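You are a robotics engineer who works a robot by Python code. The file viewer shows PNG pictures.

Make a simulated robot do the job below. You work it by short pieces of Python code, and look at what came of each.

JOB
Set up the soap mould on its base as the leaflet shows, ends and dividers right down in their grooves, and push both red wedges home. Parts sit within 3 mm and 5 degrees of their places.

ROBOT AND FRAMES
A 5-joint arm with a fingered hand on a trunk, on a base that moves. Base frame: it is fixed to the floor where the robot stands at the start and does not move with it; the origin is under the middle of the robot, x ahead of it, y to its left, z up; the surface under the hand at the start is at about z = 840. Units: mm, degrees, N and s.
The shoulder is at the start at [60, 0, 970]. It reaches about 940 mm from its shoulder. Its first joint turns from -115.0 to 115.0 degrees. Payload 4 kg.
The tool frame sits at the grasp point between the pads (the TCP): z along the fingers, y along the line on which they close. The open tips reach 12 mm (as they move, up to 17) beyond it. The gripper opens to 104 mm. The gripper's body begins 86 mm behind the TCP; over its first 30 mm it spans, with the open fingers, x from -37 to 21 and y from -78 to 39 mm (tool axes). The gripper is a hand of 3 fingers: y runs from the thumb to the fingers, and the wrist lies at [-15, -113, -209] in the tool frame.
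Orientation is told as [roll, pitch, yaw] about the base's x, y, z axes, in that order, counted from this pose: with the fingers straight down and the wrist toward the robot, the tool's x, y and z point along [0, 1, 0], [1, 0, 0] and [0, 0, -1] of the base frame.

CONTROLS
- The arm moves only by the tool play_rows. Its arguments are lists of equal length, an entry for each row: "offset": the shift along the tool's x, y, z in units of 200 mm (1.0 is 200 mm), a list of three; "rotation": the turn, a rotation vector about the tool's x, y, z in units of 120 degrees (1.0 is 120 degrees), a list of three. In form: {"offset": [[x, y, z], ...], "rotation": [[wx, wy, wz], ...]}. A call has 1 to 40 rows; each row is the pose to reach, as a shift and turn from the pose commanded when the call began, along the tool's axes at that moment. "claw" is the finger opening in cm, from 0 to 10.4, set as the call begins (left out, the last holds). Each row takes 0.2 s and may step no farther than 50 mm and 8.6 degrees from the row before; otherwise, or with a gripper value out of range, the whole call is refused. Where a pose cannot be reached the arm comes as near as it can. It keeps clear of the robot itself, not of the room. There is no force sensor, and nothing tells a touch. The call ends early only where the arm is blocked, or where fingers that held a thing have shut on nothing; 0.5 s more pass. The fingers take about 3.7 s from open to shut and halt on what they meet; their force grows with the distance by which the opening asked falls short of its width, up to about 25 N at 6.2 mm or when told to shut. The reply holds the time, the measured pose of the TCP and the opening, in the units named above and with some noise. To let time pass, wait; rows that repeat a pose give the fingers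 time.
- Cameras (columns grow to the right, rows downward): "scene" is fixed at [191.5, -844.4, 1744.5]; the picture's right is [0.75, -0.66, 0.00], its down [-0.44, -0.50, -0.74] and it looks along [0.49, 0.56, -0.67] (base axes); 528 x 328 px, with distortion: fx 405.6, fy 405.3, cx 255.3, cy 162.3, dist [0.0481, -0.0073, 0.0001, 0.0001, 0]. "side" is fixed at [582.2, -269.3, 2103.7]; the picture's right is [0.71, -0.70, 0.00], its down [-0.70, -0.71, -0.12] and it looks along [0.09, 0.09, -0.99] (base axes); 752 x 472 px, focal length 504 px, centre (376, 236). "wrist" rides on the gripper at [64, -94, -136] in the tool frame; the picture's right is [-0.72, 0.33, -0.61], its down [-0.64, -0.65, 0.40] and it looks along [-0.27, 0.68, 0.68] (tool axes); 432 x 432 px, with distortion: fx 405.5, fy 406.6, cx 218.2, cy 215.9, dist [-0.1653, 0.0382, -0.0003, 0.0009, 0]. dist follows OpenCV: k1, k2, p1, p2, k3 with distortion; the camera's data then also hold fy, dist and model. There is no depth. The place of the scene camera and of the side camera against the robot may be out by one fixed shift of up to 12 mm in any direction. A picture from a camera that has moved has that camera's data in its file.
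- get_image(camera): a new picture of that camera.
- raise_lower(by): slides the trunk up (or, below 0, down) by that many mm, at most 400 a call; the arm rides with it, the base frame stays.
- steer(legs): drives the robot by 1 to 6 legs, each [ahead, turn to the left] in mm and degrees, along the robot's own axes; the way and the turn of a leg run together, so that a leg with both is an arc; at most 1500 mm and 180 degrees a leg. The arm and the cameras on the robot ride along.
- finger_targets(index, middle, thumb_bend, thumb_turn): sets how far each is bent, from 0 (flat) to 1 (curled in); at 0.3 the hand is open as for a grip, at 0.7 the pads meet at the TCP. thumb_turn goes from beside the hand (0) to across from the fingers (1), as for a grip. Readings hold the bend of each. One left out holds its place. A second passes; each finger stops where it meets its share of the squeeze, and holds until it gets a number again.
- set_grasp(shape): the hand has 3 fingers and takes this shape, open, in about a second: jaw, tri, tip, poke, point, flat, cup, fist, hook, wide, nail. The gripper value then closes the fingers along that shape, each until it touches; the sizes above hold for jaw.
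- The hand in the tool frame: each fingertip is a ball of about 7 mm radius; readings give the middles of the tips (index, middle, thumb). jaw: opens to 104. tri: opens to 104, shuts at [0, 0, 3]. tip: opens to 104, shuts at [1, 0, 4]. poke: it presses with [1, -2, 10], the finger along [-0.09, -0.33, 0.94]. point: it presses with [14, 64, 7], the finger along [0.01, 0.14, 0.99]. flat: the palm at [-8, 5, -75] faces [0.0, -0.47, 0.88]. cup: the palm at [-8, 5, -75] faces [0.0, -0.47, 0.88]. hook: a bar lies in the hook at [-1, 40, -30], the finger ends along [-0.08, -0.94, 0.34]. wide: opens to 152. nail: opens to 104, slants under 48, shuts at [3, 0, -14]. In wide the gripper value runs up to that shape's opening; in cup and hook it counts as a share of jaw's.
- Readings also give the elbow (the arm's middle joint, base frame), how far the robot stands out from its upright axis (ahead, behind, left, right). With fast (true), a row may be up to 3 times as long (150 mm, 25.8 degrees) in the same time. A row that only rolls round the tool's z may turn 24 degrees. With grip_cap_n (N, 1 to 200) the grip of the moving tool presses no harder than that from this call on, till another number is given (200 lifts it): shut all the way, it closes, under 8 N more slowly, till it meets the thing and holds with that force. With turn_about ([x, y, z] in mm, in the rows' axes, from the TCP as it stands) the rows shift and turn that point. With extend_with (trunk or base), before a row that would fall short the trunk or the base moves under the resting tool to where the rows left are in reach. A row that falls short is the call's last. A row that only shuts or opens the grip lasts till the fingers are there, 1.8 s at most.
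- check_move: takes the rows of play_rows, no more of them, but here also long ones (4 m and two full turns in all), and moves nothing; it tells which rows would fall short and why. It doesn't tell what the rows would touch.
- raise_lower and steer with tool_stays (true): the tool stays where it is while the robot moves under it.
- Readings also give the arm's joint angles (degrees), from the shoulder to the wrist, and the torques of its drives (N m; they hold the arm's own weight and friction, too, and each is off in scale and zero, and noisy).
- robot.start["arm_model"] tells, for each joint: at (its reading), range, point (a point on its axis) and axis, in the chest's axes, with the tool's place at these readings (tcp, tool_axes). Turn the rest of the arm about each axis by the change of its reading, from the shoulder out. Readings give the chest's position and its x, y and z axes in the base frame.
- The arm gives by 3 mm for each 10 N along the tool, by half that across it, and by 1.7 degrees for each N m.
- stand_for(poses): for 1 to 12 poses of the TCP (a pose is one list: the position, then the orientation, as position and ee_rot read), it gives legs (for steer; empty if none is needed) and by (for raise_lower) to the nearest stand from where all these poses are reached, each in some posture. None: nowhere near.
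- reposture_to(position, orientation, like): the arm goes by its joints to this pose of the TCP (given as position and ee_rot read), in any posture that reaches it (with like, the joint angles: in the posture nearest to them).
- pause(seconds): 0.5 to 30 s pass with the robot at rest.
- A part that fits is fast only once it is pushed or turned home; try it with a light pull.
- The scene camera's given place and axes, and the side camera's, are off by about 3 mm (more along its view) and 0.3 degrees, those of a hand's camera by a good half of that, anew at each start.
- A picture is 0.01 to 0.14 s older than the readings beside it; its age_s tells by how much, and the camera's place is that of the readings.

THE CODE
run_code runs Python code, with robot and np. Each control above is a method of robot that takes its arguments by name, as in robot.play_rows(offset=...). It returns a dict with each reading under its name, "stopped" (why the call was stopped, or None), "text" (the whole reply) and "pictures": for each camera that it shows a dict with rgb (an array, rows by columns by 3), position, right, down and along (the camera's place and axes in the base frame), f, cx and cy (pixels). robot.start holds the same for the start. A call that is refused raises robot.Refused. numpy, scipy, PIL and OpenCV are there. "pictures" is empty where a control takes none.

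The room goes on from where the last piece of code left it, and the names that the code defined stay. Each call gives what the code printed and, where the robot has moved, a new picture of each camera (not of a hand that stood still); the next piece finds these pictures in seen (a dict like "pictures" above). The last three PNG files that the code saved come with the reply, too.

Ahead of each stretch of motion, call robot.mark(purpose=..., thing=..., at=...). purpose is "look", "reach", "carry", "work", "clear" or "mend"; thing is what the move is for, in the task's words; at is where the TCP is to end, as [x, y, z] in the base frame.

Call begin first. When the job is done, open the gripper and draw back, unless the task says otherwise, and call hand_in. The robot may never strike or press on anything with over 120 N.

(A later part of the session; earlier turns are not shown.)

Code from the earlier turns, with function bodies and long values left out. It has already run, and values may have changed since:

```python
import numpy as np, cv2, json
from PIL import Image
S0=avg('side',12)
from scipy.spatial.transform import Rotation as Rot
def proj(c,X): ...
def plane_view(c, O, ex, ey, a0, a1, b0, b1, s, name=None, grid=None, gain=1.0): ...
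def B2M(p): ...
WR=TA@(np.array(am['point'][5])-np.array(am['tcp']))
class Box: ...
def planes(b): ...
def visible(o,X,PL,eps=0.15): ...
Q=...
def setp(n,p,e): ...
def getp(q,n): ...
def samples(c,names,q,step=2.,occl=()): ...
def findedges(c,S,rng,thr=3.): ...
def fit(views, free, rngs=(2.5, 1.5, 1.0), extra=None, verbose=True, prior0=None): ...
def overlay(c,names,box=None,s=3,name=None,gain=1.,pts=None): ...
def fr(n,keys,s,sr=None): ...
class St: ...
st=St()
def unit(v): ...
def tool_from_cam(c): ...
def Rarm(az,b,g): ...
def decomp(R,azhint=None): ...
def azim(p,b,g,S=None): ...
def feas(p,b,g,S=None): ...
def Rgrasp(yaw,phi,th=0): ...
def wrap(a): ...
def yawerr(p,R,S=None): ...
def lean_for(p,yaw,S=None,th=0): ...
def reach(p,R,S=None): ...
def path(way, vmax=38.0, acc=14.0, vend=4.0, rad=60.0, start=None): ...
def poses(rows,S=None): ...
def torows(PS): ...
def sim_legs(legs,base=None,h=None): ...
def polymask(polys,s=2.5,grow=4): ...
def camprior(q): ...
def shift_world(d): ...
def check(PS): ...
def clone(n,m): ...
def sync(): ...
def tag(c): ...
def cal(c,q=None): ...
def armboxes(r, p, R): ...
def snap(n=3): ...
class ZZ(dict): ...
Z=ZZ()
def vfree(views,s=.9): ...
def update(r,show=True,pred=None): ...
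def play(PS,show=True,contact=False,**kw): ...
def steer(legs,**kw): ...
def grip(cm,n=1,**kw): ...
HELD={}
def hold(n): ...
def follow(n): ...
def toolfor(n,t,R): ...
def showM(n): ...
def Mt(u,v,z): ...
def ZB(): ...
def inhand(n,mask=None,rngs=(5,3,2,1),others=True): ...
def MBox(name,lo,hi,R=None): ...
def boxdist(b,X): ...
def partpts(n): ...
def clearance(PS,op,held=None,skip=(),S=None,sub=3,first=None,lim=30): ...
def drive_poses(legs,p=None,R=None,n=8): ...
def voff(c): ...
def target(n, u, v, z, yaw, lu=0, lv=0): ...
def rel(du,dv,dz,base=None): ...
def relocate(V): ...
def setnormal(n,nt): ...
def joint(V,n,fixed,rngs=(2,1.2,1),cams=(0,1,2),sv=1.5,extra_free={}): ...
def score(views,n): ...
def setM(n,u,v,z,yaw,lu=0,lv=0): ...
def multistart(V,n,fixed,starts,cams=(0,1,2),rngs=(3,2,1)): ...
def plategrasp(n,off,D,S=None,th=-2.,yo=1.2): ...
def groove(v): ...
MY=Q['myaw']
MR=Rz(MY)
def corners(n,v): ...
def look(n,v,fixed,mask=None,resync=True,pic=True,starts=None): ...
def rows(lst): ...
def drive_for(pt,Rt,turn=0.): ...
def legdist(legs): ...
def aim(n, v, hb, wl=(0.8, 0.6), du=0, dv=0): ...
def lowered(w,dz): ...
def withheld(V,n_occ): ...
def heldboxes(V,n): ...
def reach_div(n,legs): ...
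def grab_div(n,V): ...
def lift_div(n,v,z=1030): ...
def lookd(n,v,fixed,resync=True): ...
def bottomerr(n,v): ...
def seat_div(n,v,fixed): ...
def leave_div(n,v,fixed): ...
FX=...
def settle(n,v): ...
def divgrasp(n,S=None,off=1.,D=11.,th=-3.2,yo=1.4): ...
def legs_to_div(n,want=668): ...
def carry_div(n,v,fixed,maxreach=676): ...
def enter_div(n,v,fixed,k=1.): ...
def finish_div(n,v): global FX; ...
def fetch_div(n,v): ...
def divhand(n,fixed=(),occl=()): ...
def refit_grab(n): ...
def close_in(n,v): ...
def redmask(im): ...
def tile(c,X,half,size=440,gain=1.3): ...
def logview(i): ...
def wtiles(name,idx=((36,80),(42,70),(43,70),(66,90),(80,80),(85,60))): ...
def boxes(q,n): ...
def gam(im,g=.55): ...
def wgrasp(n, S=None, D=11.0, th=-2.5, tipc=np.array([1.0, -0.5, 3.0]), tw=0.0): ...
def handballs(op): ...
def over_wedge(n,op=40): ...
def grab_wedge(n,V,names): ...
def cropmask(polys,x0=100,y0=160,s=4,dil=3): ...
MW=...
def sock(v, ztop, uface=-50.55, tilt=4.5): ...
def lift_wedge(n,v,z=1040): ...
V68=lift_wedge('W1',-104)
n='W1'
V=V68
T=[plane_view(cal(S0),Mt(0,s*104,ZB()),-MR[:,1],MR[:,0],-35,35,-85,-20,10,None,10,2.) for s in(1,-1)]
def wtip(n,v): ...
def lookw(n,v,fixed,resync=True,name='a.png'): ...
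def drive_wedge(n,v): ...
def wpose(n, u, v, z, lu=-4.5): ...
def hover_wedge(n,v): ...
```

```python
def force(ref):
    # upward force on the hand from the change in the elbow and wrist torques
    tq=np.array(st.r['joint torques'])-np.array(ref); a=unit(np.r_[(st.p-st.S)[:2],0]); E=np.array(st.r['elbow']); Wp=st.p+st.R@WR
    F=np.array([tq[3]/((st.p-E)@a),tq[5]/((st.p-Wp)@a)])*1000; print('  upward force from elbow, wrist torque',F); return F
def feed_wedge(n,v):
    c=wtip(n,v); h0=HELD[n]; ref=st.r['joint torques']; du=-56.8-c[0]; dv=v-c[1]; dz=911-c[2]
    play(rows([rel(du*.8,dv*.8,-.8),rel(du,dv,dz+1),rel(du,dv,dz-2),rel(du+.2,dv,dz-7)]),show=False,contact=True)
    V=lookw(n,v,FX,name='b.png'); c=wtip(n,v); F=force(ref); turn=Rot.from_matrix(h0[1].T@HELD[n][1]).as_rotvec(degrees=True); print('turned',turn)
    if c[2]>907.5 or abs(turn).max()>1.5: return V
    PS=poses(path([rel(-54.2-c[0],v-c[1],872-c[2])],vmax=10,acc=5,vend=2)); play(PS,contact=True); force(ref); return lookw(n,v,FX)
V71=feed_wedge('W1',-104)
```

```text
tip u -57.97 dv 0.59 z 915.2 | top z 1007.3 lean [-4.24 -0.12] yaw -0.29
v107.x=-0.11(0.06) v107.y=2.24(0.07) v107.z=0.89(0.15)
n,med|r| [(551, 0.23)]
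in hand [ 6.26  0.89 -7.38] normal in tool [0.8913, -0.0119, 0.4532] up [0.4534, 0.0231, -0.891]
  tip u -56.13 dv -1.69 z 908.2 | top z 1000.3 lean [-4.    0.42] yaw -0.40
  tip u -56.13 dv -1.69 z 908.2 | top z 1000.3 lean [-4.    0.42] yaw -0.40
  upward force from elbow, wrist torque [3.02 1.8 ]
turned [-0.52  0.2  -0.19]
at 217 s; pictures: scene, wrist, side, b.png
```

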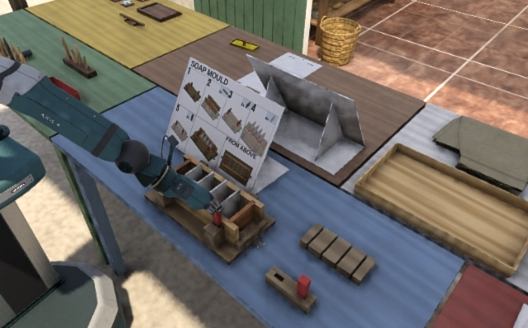

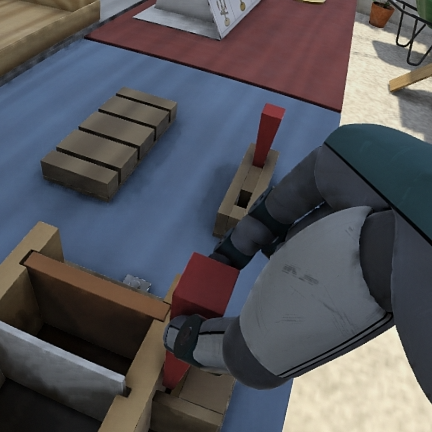

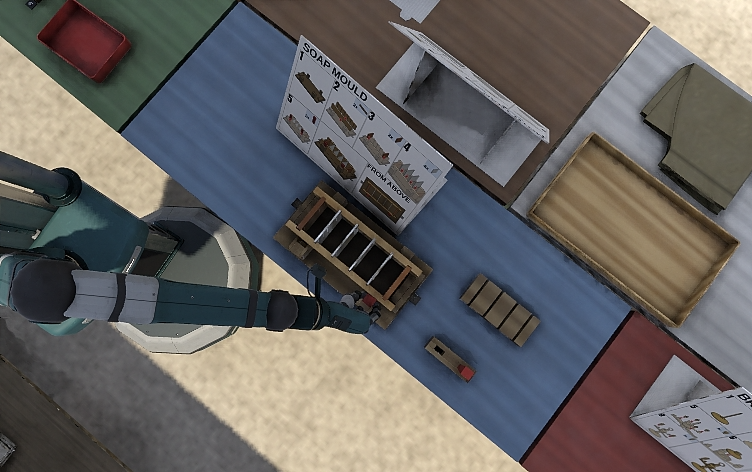

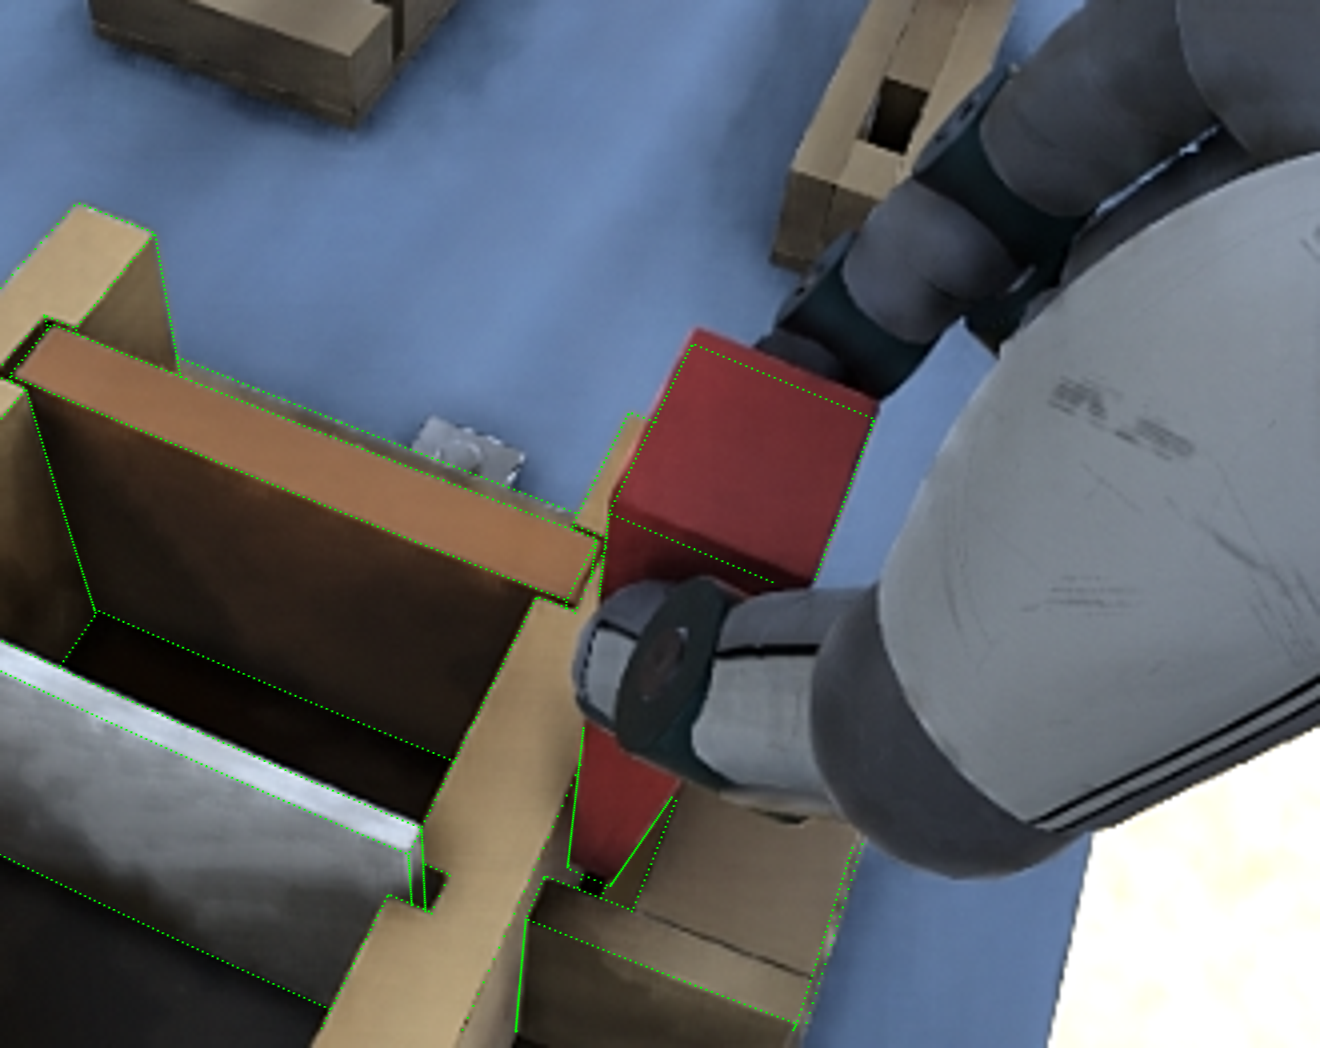

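```python
print(st.r['fingertips'],st.r['grip_width'],st.r['joint torques'])
n='W1'; w=V71[2]
Q['W1.z']+=2.5
fit([(dict(w,occl=[b for m in FX for b in boxes(Q,m)]),[n])],fr(n,'xyzrpw',3,2),(3,2,1.2,.8)); wtip(n,-104); hold(n)
overlay(w,[n]+FX,(130,230,260,432),5.4,'a.png',1.5);
V=V71; c=dict(V[1],occl=[]); uv=proj(cal(c),np.array([Mt(-57,-104,935)]))[0].astype(int); overlay(c,[n]+FX,(uv[0]-25,uv[1]-30,uv[0]+25,uv[1]+30),16,'b.png',1.3);
plane_view(cal(w),Mt(0,-104,911.1),-MR[:,0],-MR[:,1],40,95,-25,25,18,'c.png',5,1.8);
```

```text
[[-0.4, 15.2, 3.8], [-8.1, -2.7, -57.8], [1.1, -18.7, 2.7]] 20.1 [0.74, -16.06, 0.23, -4.58, 0.26, -0.36, -0.03]
W1.x=572.24(0.11) W1.y=-272.24(0.35) W1.z=1003.87(0.54) W1.r=-0.11(0.28) W1.p=-3.82(0.11) W1.w=5.98(0.39)
n,med|r| [(98, 0.18)]
  tip u -56.55 dv -0.79 z 911.7 | top z 1003.9 lean [-3.81  0.14] yaw -0.54
in hand [  7.97   0.54 -10.5 ] normal in tool [0.8898, -0.0096, 0.4562] up [0.4563, 0.0279, -0.8894]
at 217 s; pictures: a.png, b.png, c.png
```

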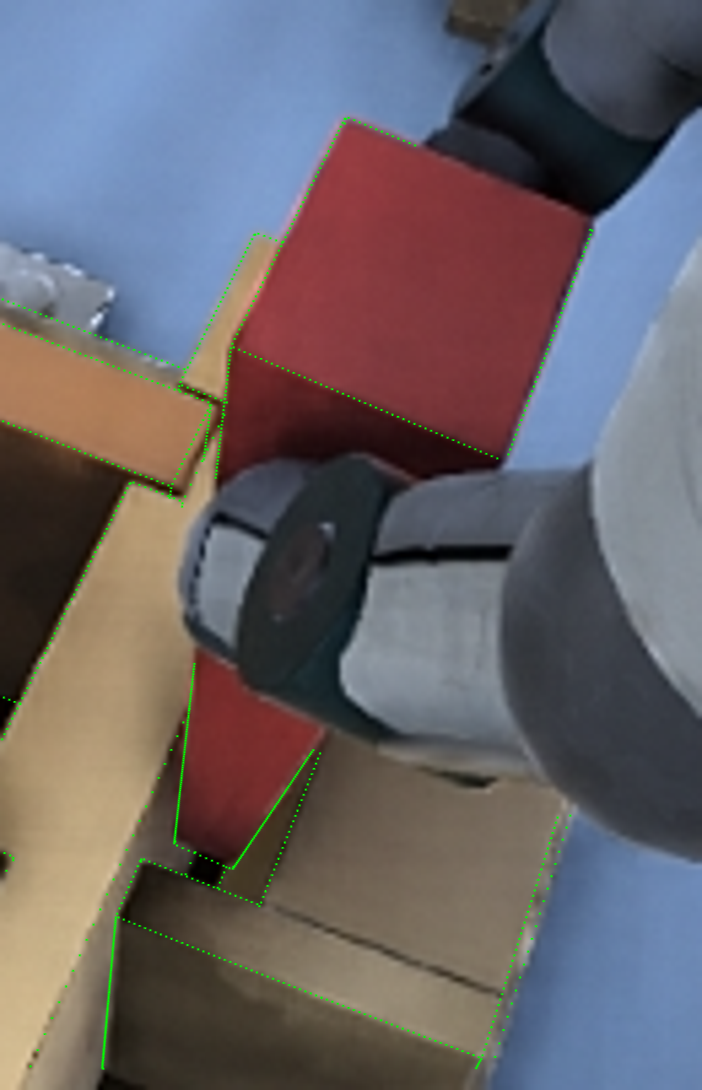

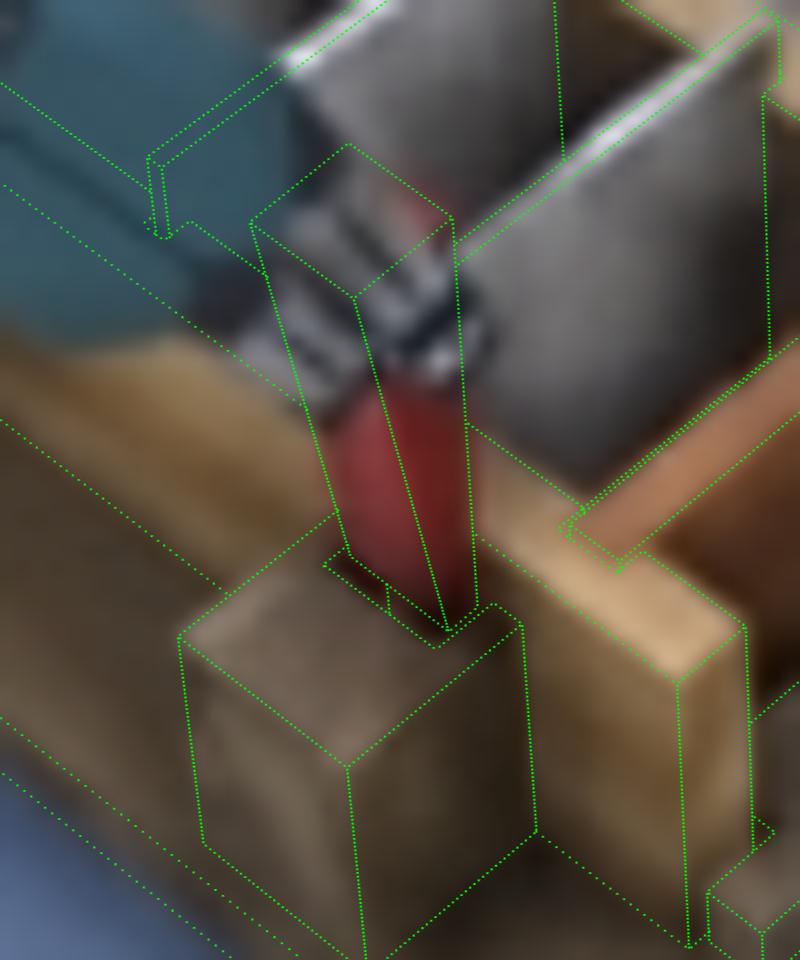

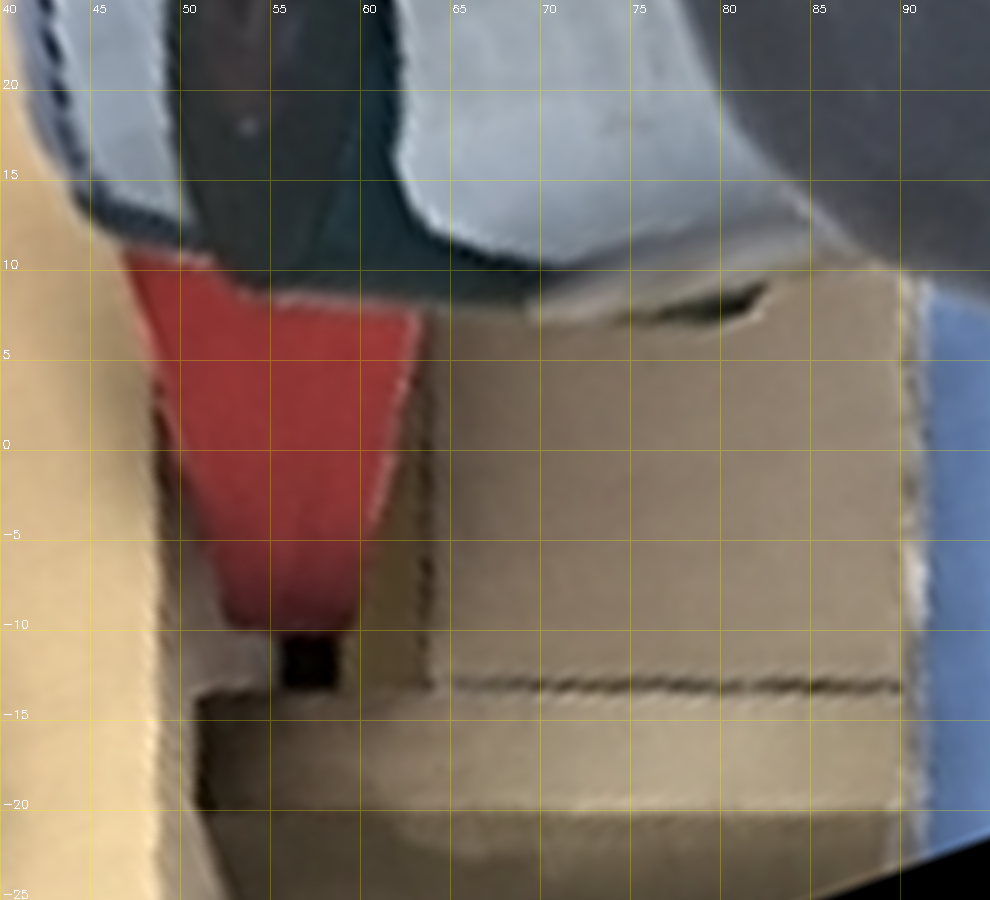

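```python
def tipz(q,n): t,R=getp(q,n); return (t-R[:,2]*q['WH'])[2]
fit([(dict(w,occl=[b for m in FX for b in boxes(Q,m)]),[n])],{**fr(n,'xyzrpw',3,2),'WH':2,'WW':.3,'Wt':.3,'Wt2':.3},(1.2,.8),extra=lambda q:np.array([(q['Wt']-q['Wt2'])*20,(tipz(q,n)-911.2)*20])); wtip(n,-104); hold(n)
robot.mark(purpose='mend',thing='red wedge',at=rel(0,2,2.5)[0].tolist())
play(rows([rel(0,.3,1.8),rel(-.2,1.6,2.2),rel(-.2,2.,2.2)]))
V72=lookw(n,-104,FX,resync=False)
plane_view(cal(V72[2]),Mt(0,-104,911.1),-MR[:,0],-MR[:,1],40,95,-25,25,18,'c.png',5,1.8);
```

```text
W1.x=572.25(0.12) W1.y=-272.29(0.42) W1.z=1003.80(0.58) W1.r=-0.39(0.30) W1.p=-3.84(0.11) W1.w=5.96(0.39) WH=92.81(0.59) WW=11.66(0.14) Wt=7.10(0.13) Wt2=7.10(0.13)
n,med|r| [(98, 0.16)]
  tip u -56.49 dv -1.30 z 911.2 | top z 1003.8 lean [-3.83  0.43] yaw -0.56
in hand [  7.94   0.59 -10.43] normal in tool [0.89, -0.0092, 0.4559] up [0.456, 0.0228, -0.8897]
t 218.1 stopped None | p [ 570.47 -270.56  992.28] M [ -64.27 -102.69  992.28] rpy [ 31.04  -1.63 -84.64] grip 19.4
  base M [-466.35  514.84] h -83.88 S [-460.01  455.15 1090.  ] e -0.1 q [-26.3, 33.7, 0.0, 94.9, 0.0, 3.3, 43.8] tq [0.87, -17.67, 0.19, -5.61, 0.25, -0.61, 0.05] tips [[-0.4, 15.2, 3.8], [-8.1, -2.7, -57.8], [-0.1, -17.6, 3.8]]
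  meas-cmd (M) [ 0.18 -0.97 -2.06] rot [ 0.03 -0.06 -0.12]
v108.x=-0.02(0.06) v108.y=0.19(0.07) v108.z=-2.29(0.14)
n,med|r| [(555, 0.22)]
in hand [  8.28   0.68 -11.41] normal in tool [0.8895, -0.0306, 0.456] up [0.4569, 0.0362, -0.8888]
  tip u -56.85 dv 1.79 z 911.4 | top z 1004.0 lean [-3.83 -0.37] yaw 0.71
at 218 s; pictures: scene, wrist, side, a.png, c.png
```

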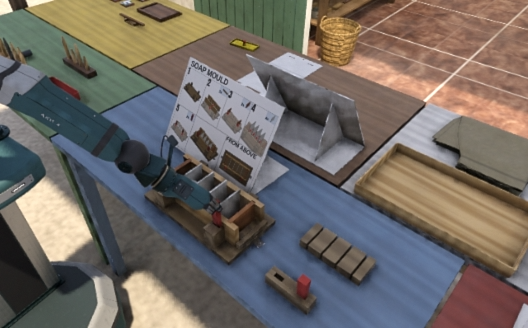

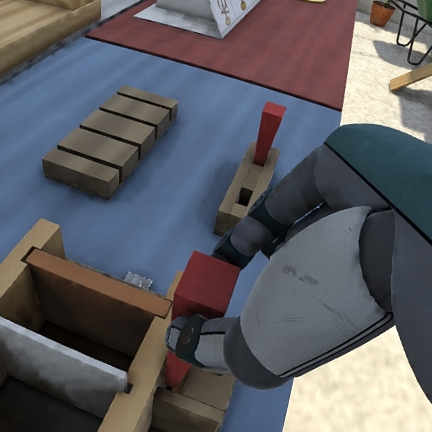

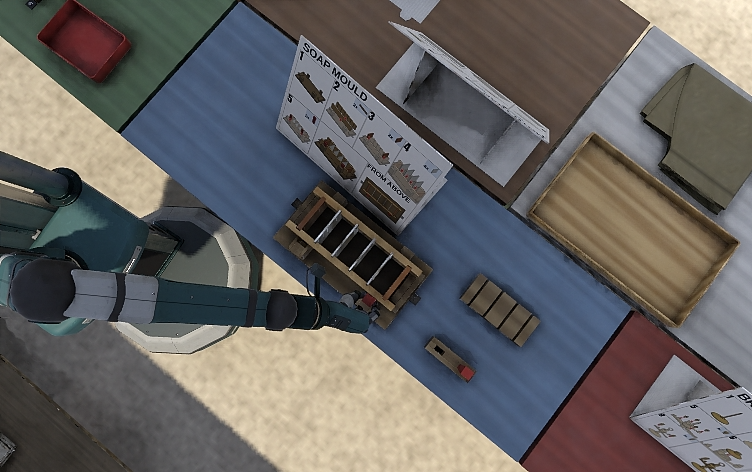

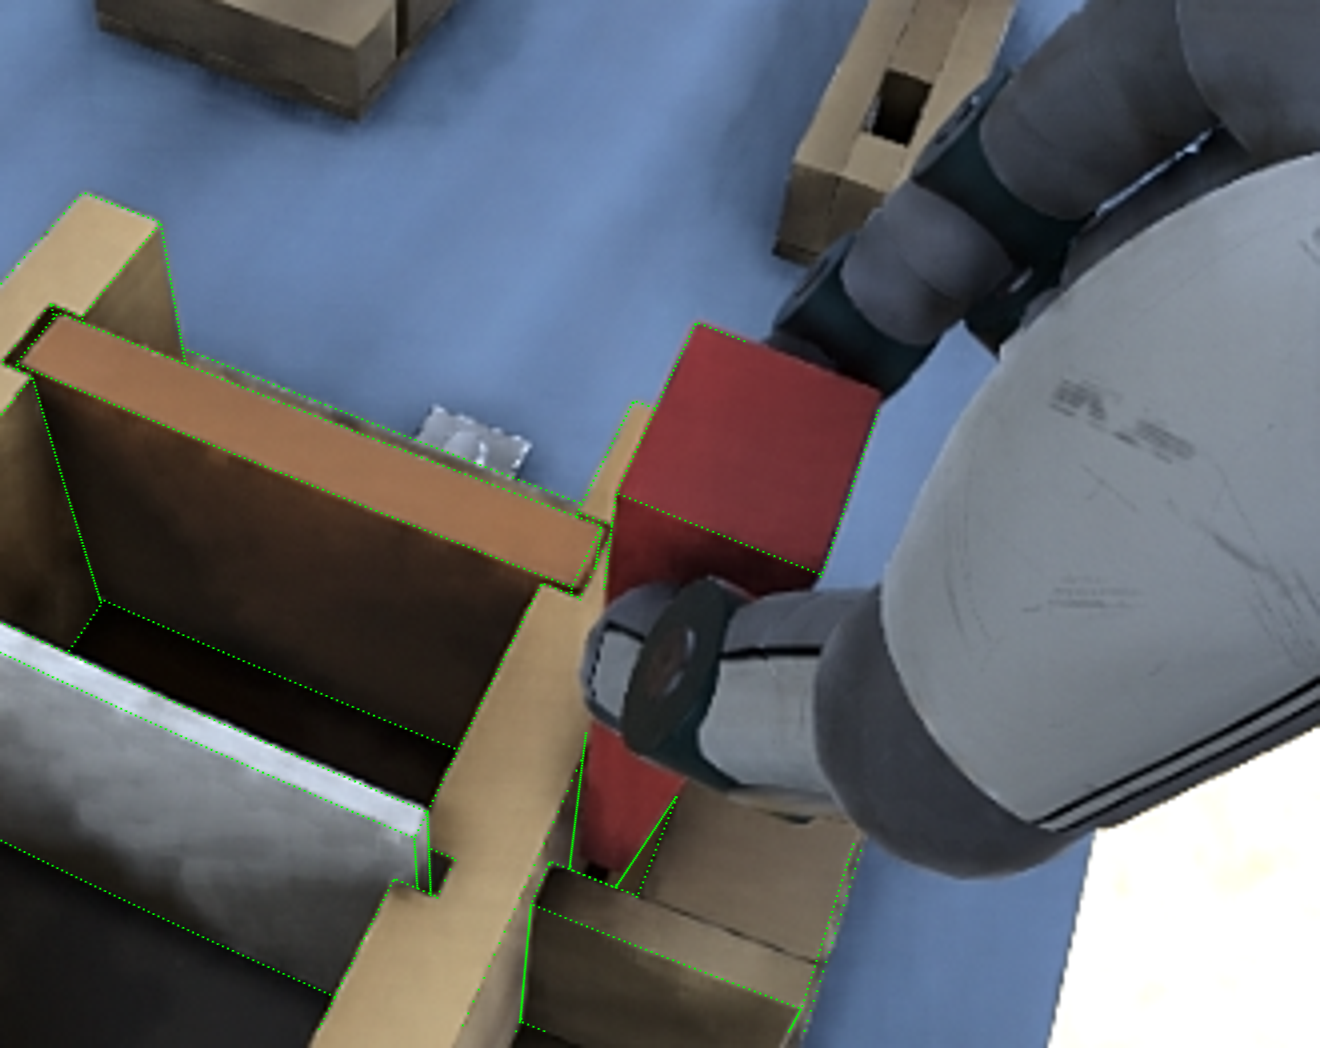

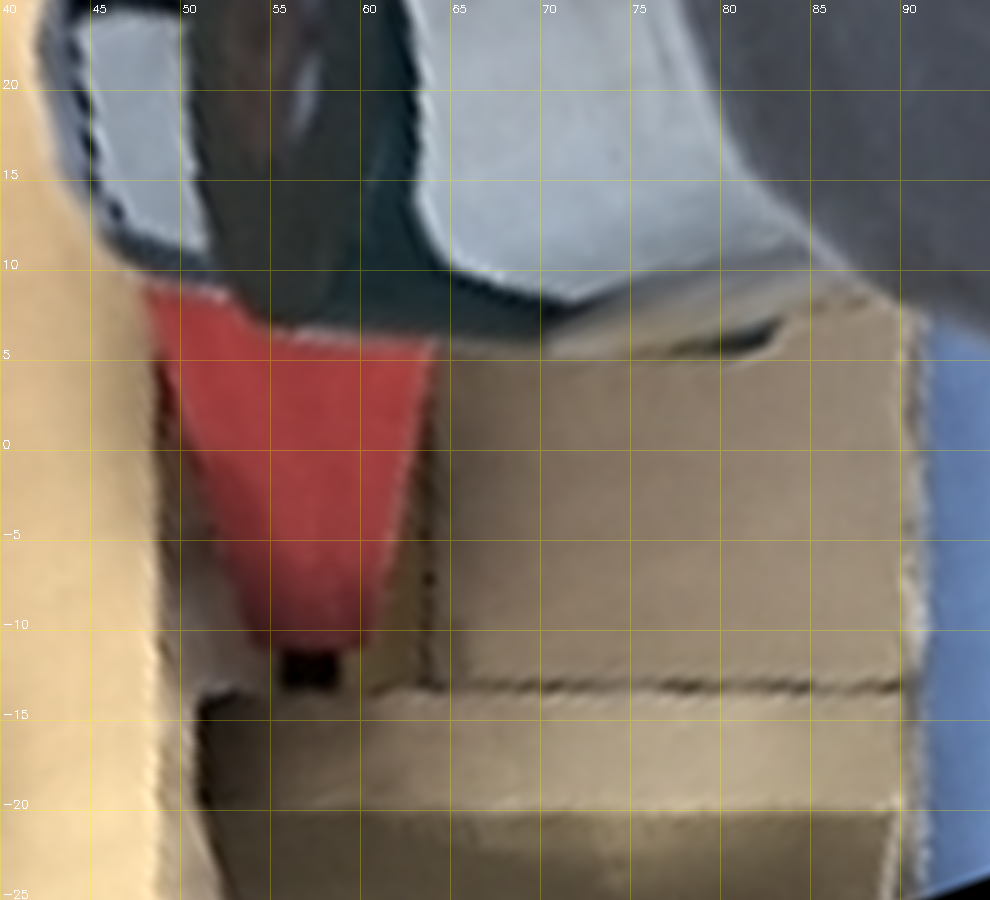

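```python
st.cmd=(st.p.copy(),st.R.copy()); ref=st.r['joint torques']
HELD[n]=(np.array([8.2,.65,-11.2]),HELD[n][1])
play(rows([rel(0,.8,.8),rel(.1,1.1,.4),rel(.2,1.2,-1.2),rel(.3,1.2,-3.2),rel(.4,1.2,-5.5)]),contact=True); force(ref)
V73=lookw(n,-104,FX)
plane_view(cal(V73[2]),Mt(0,-104,911.1),-MR[:,0],-MR[:,1],40,95,-25,25,14,'c.png',5,1.8);
```

```text
t 219.5 stopped None | p [ 570.89 -270.64  988.89] M [ -63.86 -102.81  988.89] rpy [ 31.27  -1.76 -84.62] grip 19.0
  base M [-466.79  514.44] h -83.88 S [-460.86  454.49 1090.8 ] e -0.8 q [-26.4, 33.8, 0.0, 95.2, 0.0, 2.7, 43.9] tq [0.54, -13.51, 0.03, -2.37, 0.26, 0.46, -0.14] tips [[0.7, 16.1, 3.8], [-8.1, -2.7, -57.8], [0.9, -16.4, 2.9]]
  meas-cmd (M) [ 0.01 -1.51  4.4 ] rot [-0.14 -0.23 -0.07]
  upward force from elbow, wrist torque [6.97 6.38]
v109.x=0.12(0.06) v109.y=1.60(0.07) v109.z=0.08(0.14)
n,med|r| [(557, 0.23)]
in hand [  9.48   1.03 -11.67] normal in tool [0.8817, -0.006, 0.4717] up [0.4716, 0.033, -0.8812]
  tip u -56.48 dv 2.26 z 911.2 | top z 1003.9 lean [-3.11 -0.07] yaw -0.70
at 219 s; pictures: scene, wrist, side, a.png, c.png
```

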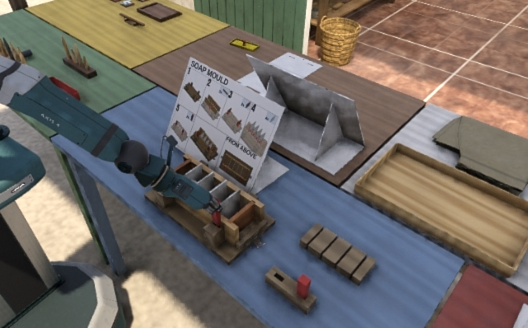

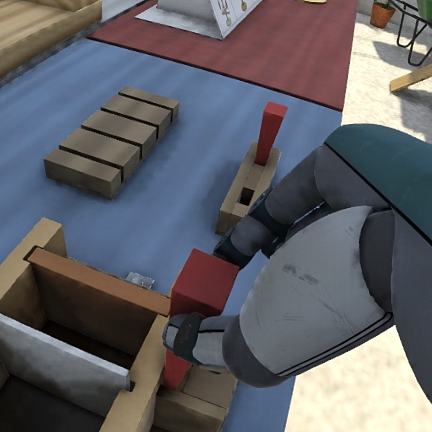

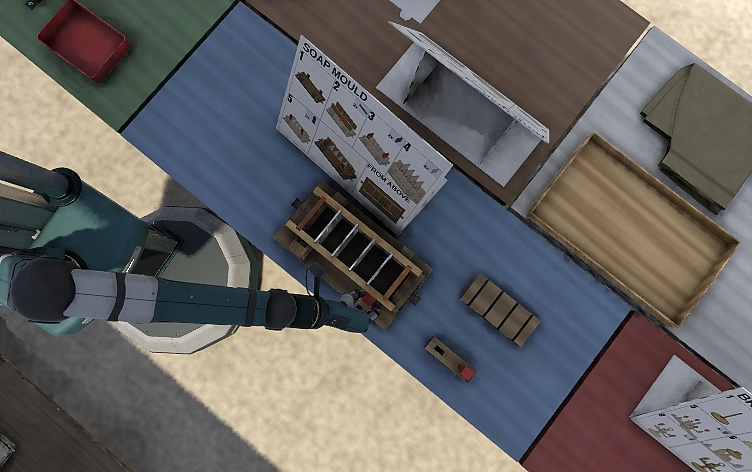

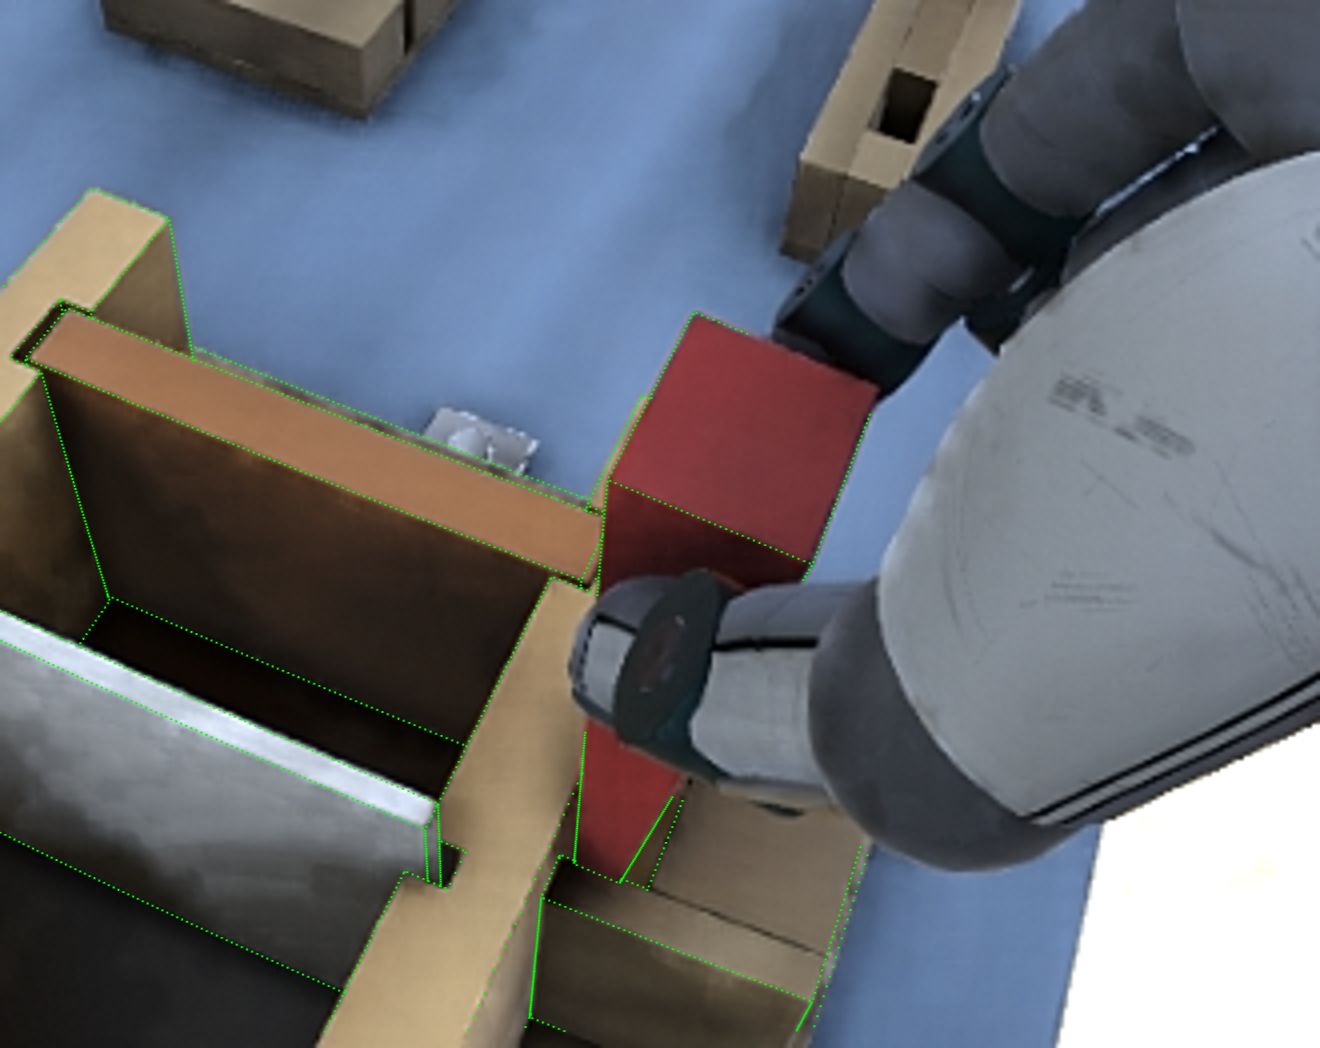

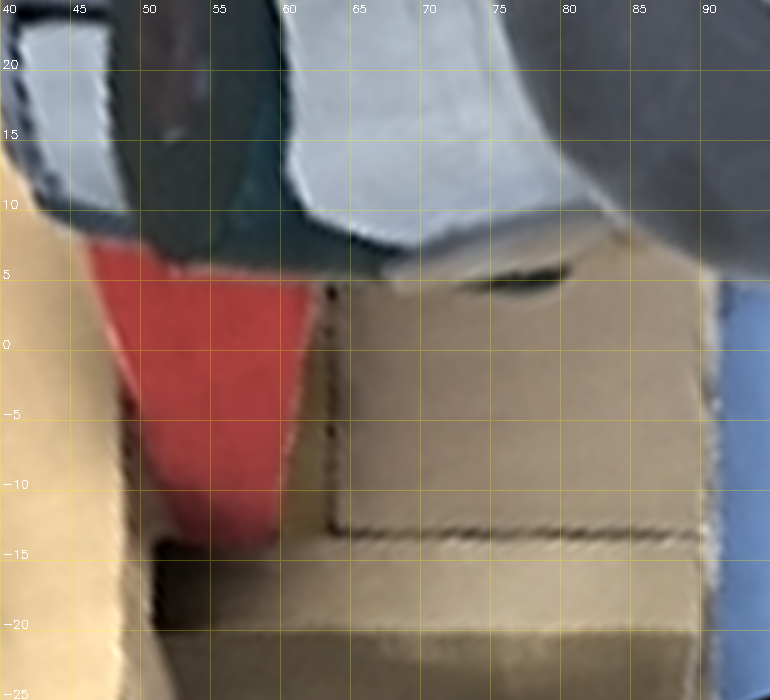

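```python
play(rows([rel(0,-.6,1.4),rel(0,-1.4,1.8),rel(0,-2.3,1.8)]),contact=True); force(ref)
V74=lookw(n,-104,FX)
plane_view(cal(V74[2]),Mt(0,-104,911.1),-MR[:,0],-MR[:,1],40,95,-25,25,14,'c.png',5,1.8);
```

```text
t 220.3 stopped None | p [ 571.69 -272.37  988.72] M [ -63.26 -104.63  988.72] rpy [ 31.14  -1.76 -84.72] grip 19.0
  base M [-466.66  514.33] h -83.88 S [-459.61  455.07 1090.7 ] e 1.1 q [-26.3, 34.0, 0.0, 94.6, 0.0, 3.1, 43.8] tq [0.8, -14.7, 0.15, -4.0, 0.28, 0.06, -0.08] tips [[0.7, 16.1, 3.8], [-8.1, -2.7, -57.8], [0.9, -16.4, 2.9]]
  meas-cmd (M) [ 0.29 -1.09 -2.04] rot [ 0.    0.13 -0.07]
  upward force from elbow, wrist torque [3.47 4.  ]
v110.x=0.02(0.06) v110.y=2.47(0.07) v110.z=0.53(0.14)
n,med|r| [(555, 0.26)]
in hand [  9.59   1.04 -11.68] normal in tool [0.878, 0.001, 0.4786] up [0.478, 0.05, -0.877]
  tip u -56.65 dv 2.89 z 911.5 | top z 1004.2 lean [-2.57 -1.05] yaw -1.22
at 220 s; pictures: scene, wrist, side, a.png, c.png
```

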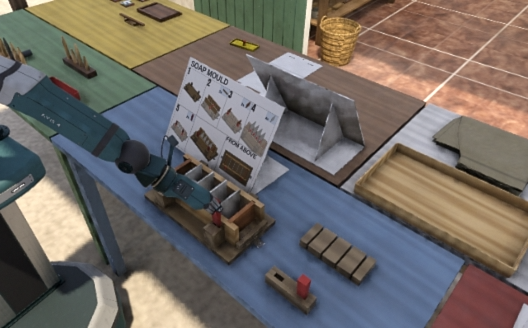

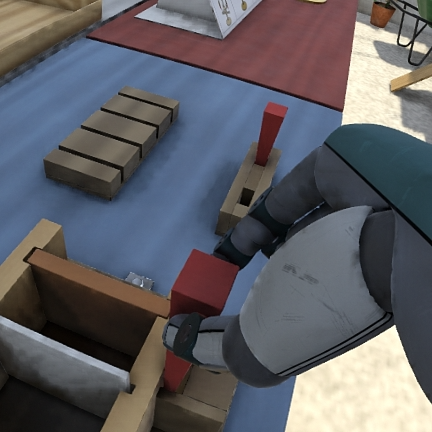

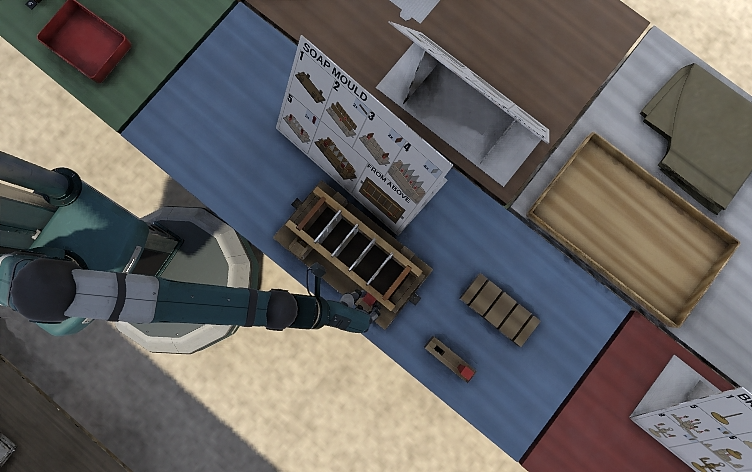

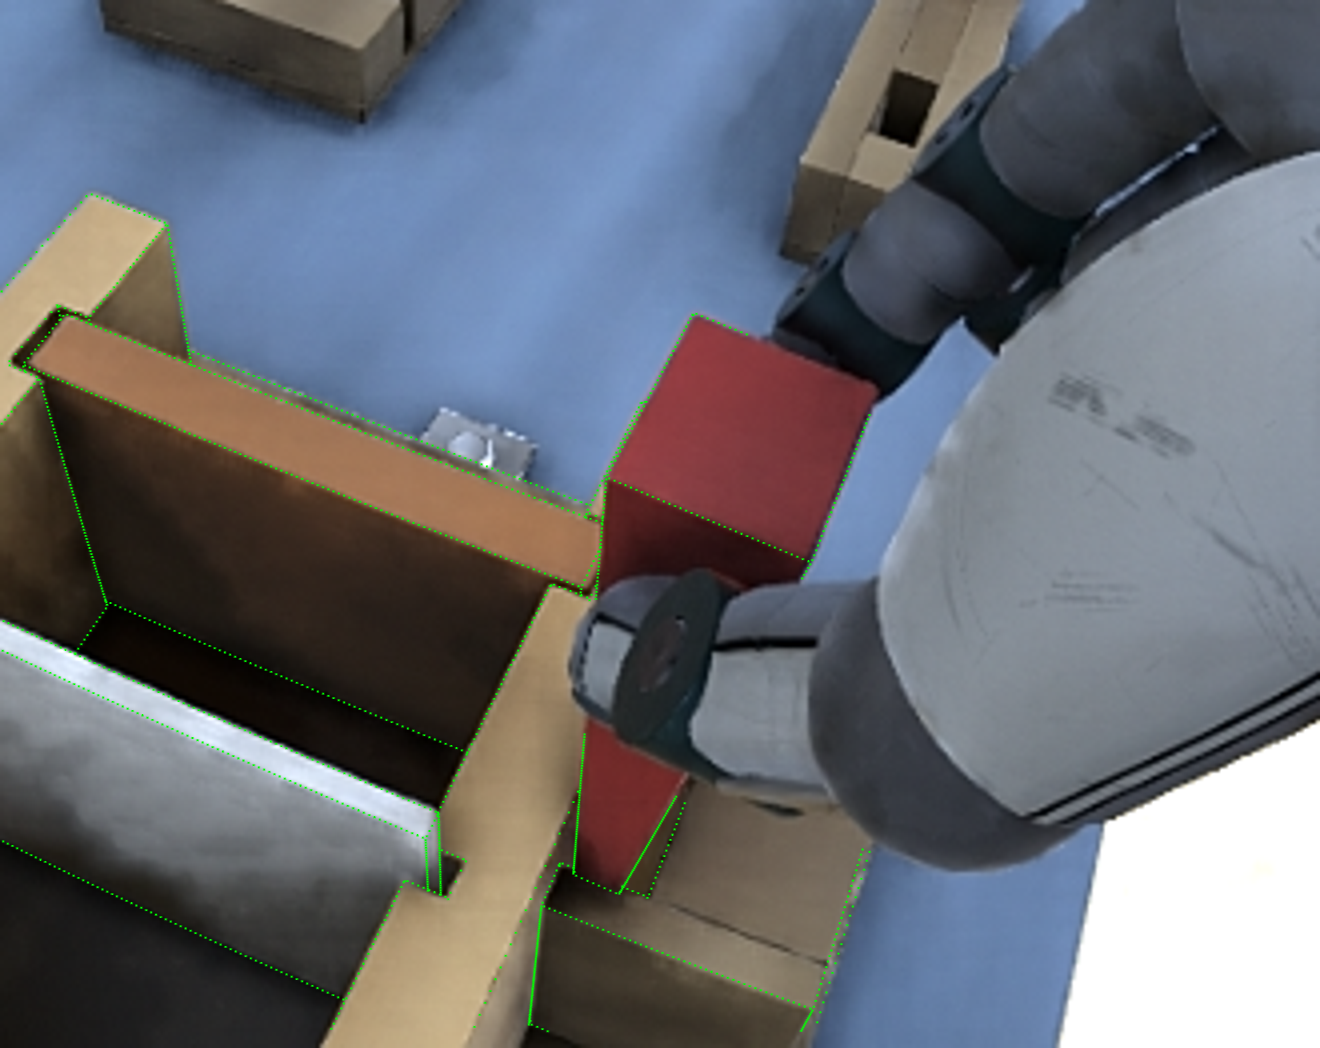

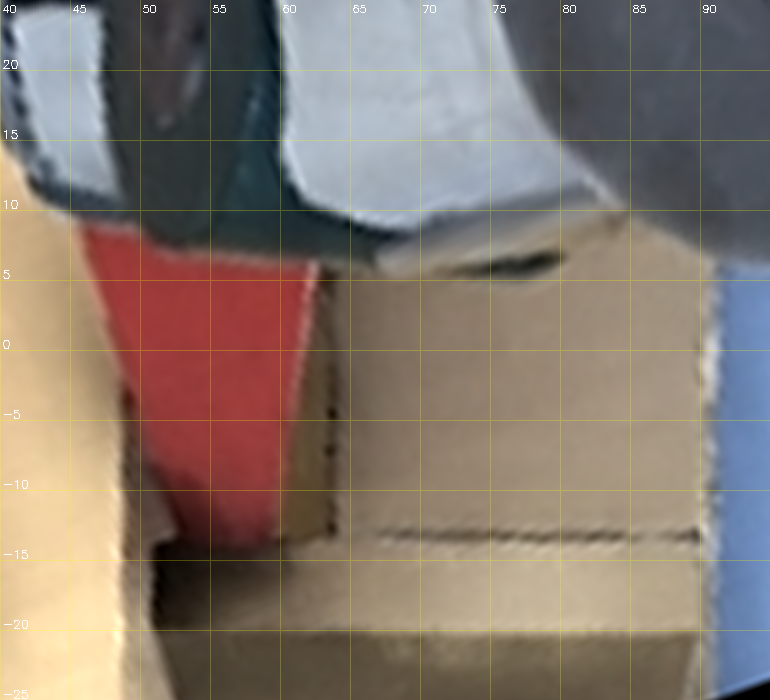

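```python
play(rows([rel(-.3,0,1.2),rel(-.6,0,2.4)]),contact=True); force(ref)
V75=lookw(n,-104,FX)
plane_view(cal(V75[2]),Mt(0,-104,911.1),-MR[:,0],-MR[:,1],40,95,-25,25,14,'c.png',5,1.8);
```

```text
t 220.9 stopped None | p [ 571.   -271.93  990.59] M [ -63.89 -104.11  990.59] rpy [ 30.99  -1.58 -84.62] grip 19.2
  base M [-466.61  514.27] h -83.88 S [-460.27  454.58 1090.7 ] e -0.1 q [-26.3, 33.8, 0.0, 94.8, 0.0, 3.2, 43.8] tq [1.09, -16.36, 0.23, -5.05, 0.24, -0.35, -0.01] tips [[0.7, 16.1, 3.8], [-8.1, -2.7, -57.8], [0.8, -17.7, 3.3]]
  meas-cmd (M) [-0.33 -1.93 -1.06] rot [ 0.19  0.14 -0.02]
  upward force from elbow, wrist torque [1.2  1.56]
v111.x=-0.06(0.06) v111.y=1.87(0.07) v111.z=-0.88(0.14)
n,med|r| [(560, 0.21)]
in hand [  8.96   1.11 -11.39] normal in tool [0.8851, 0.0061, 0.4653] up [0.4646, 0.0445, -0.8844]
  tip u -56.61 dv 2.48 z 911.5 | top z 1004.1 lean [-3.29 -0.92] yaw -1.39
at 221 s; pictures: scene, wrist, side, a.png, c.png
```

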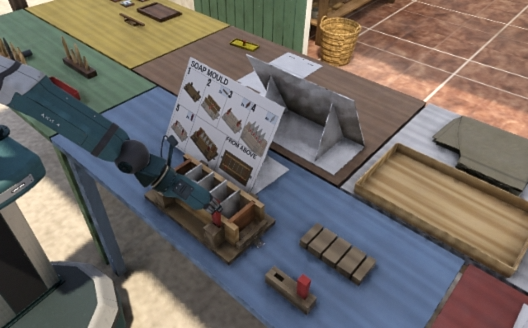

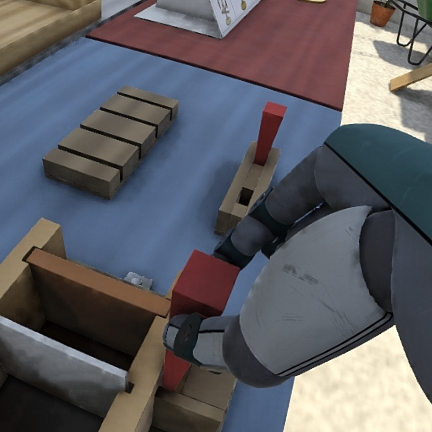

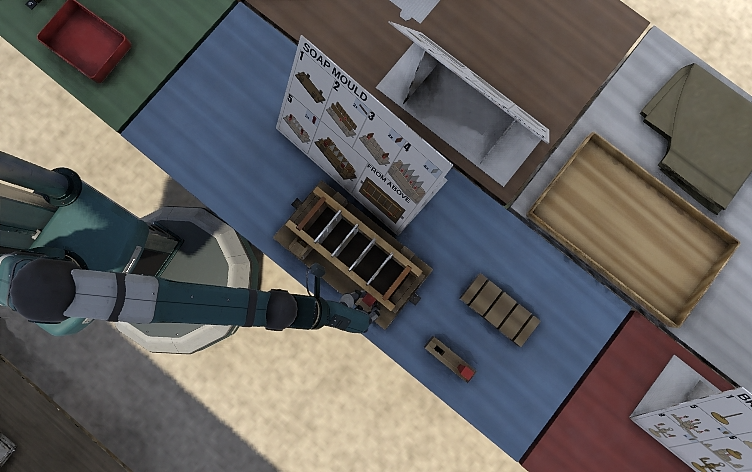

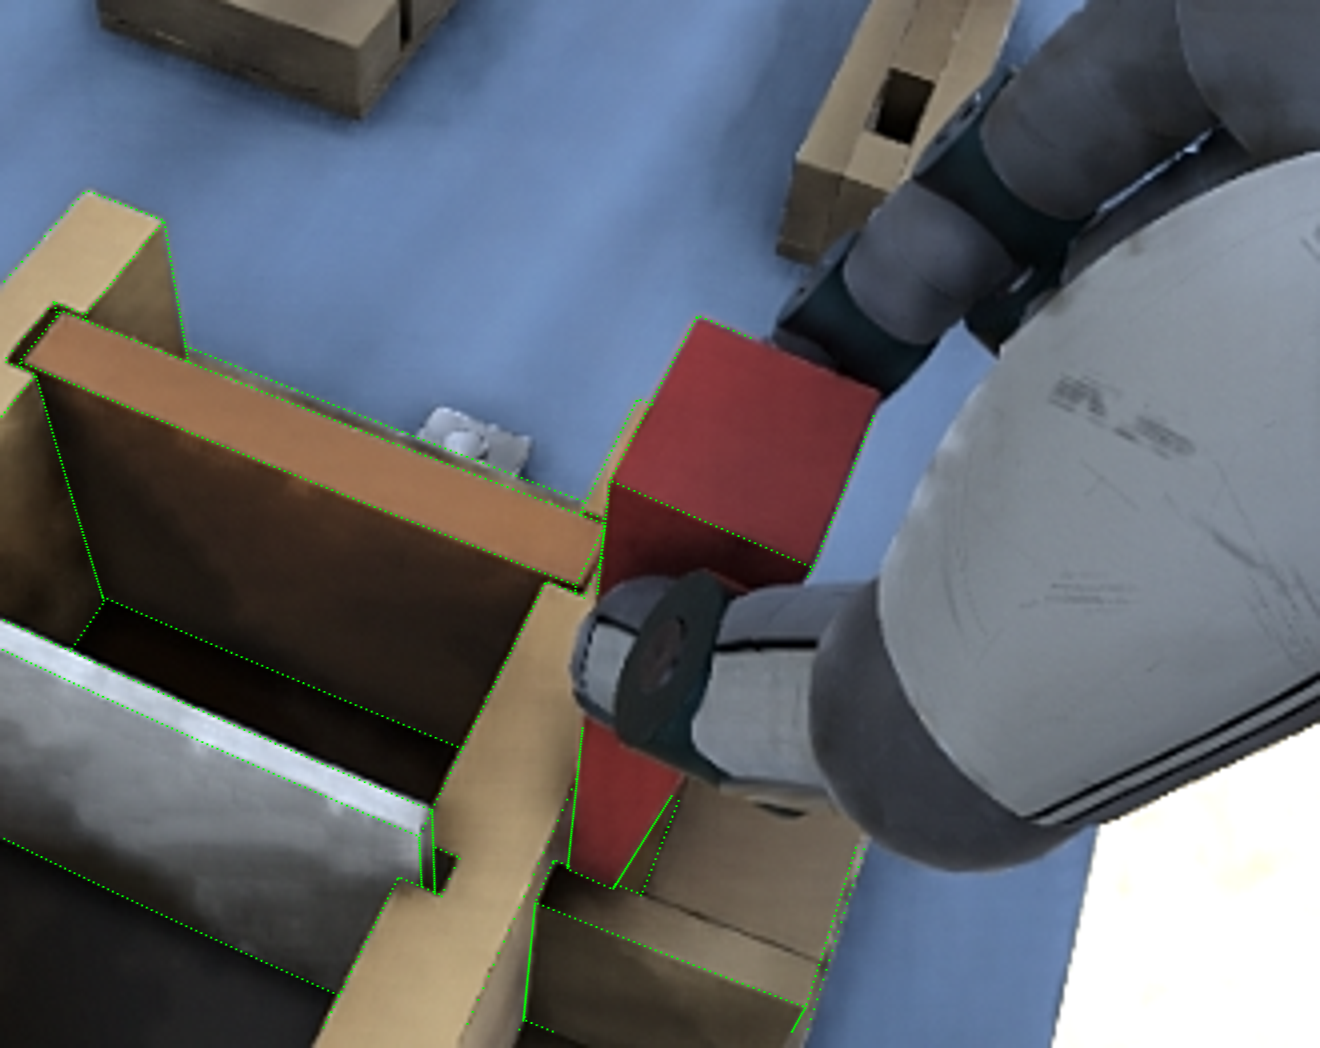

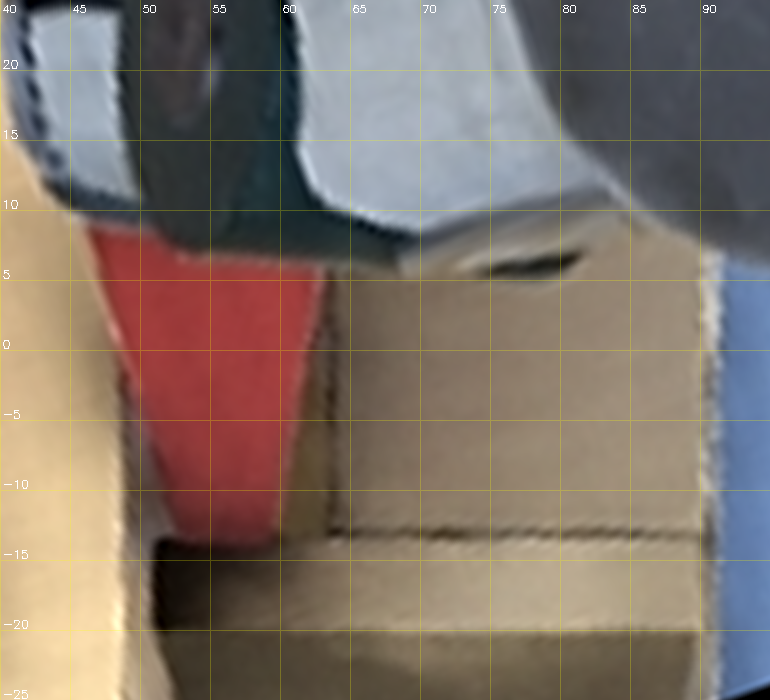

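```python
play(rows([rel(0,-.7,1.2),rel(0,-1.3,2.4)]),contact=True); force(ref)
V76=lookw(n,-104,FX)
plane_view(cal(V76[2]),Mt(0,-104,911.1),-MR[:,0],-MR[:,1],40,95,-25,25,14,'c.png',5,1.8);
```

```text
t 221.6 stopped None | p [ 571.93 -273.39  992.43] M [ -63.14 -105.66  992.43] rpy [ 31.15  -1.66 -84.73] grip 19.3
  base M [-466.57  514.22] h -83.88 S [-460.17  454.56 1090.7 ] e 0.0 q [-26.2, 33.8, 0.0, 94.4, 0.0, 3.7, 43.8] tq [1.07, -17.91, 0.13, -5.46, 0.26, -0.62, 0.02] tips [[0.7, 16.1, 3.8], [-8.1, -2.7, -57.8], [0.3, -18.0, 3.2]]
  meas-cmd (M) [ 0.6  -2.11  0.32] rot [-0.08 -0.15 -0.14]
  upward force from elbow, wrist torque [ 0.32 -0.06]
v112.x=-1.11(0.06) v112.y=1.53(0.07) v112.z=-1.77(0.14)
n,med|r| [(555, 0.24)]
in hand [  8.08   0.78 -11.25] normal in tool [0.8827, -0.0346, 0.4687] up [0.4696, 0.0285, -0.8824]
  tip u -57.92 dv -0.57 z 911.8 | top z 1004.5 lean [-3.12  0.09] yaw 0.83
at 222 s; pictures: scene, wrist, side, a.png, c.png
```

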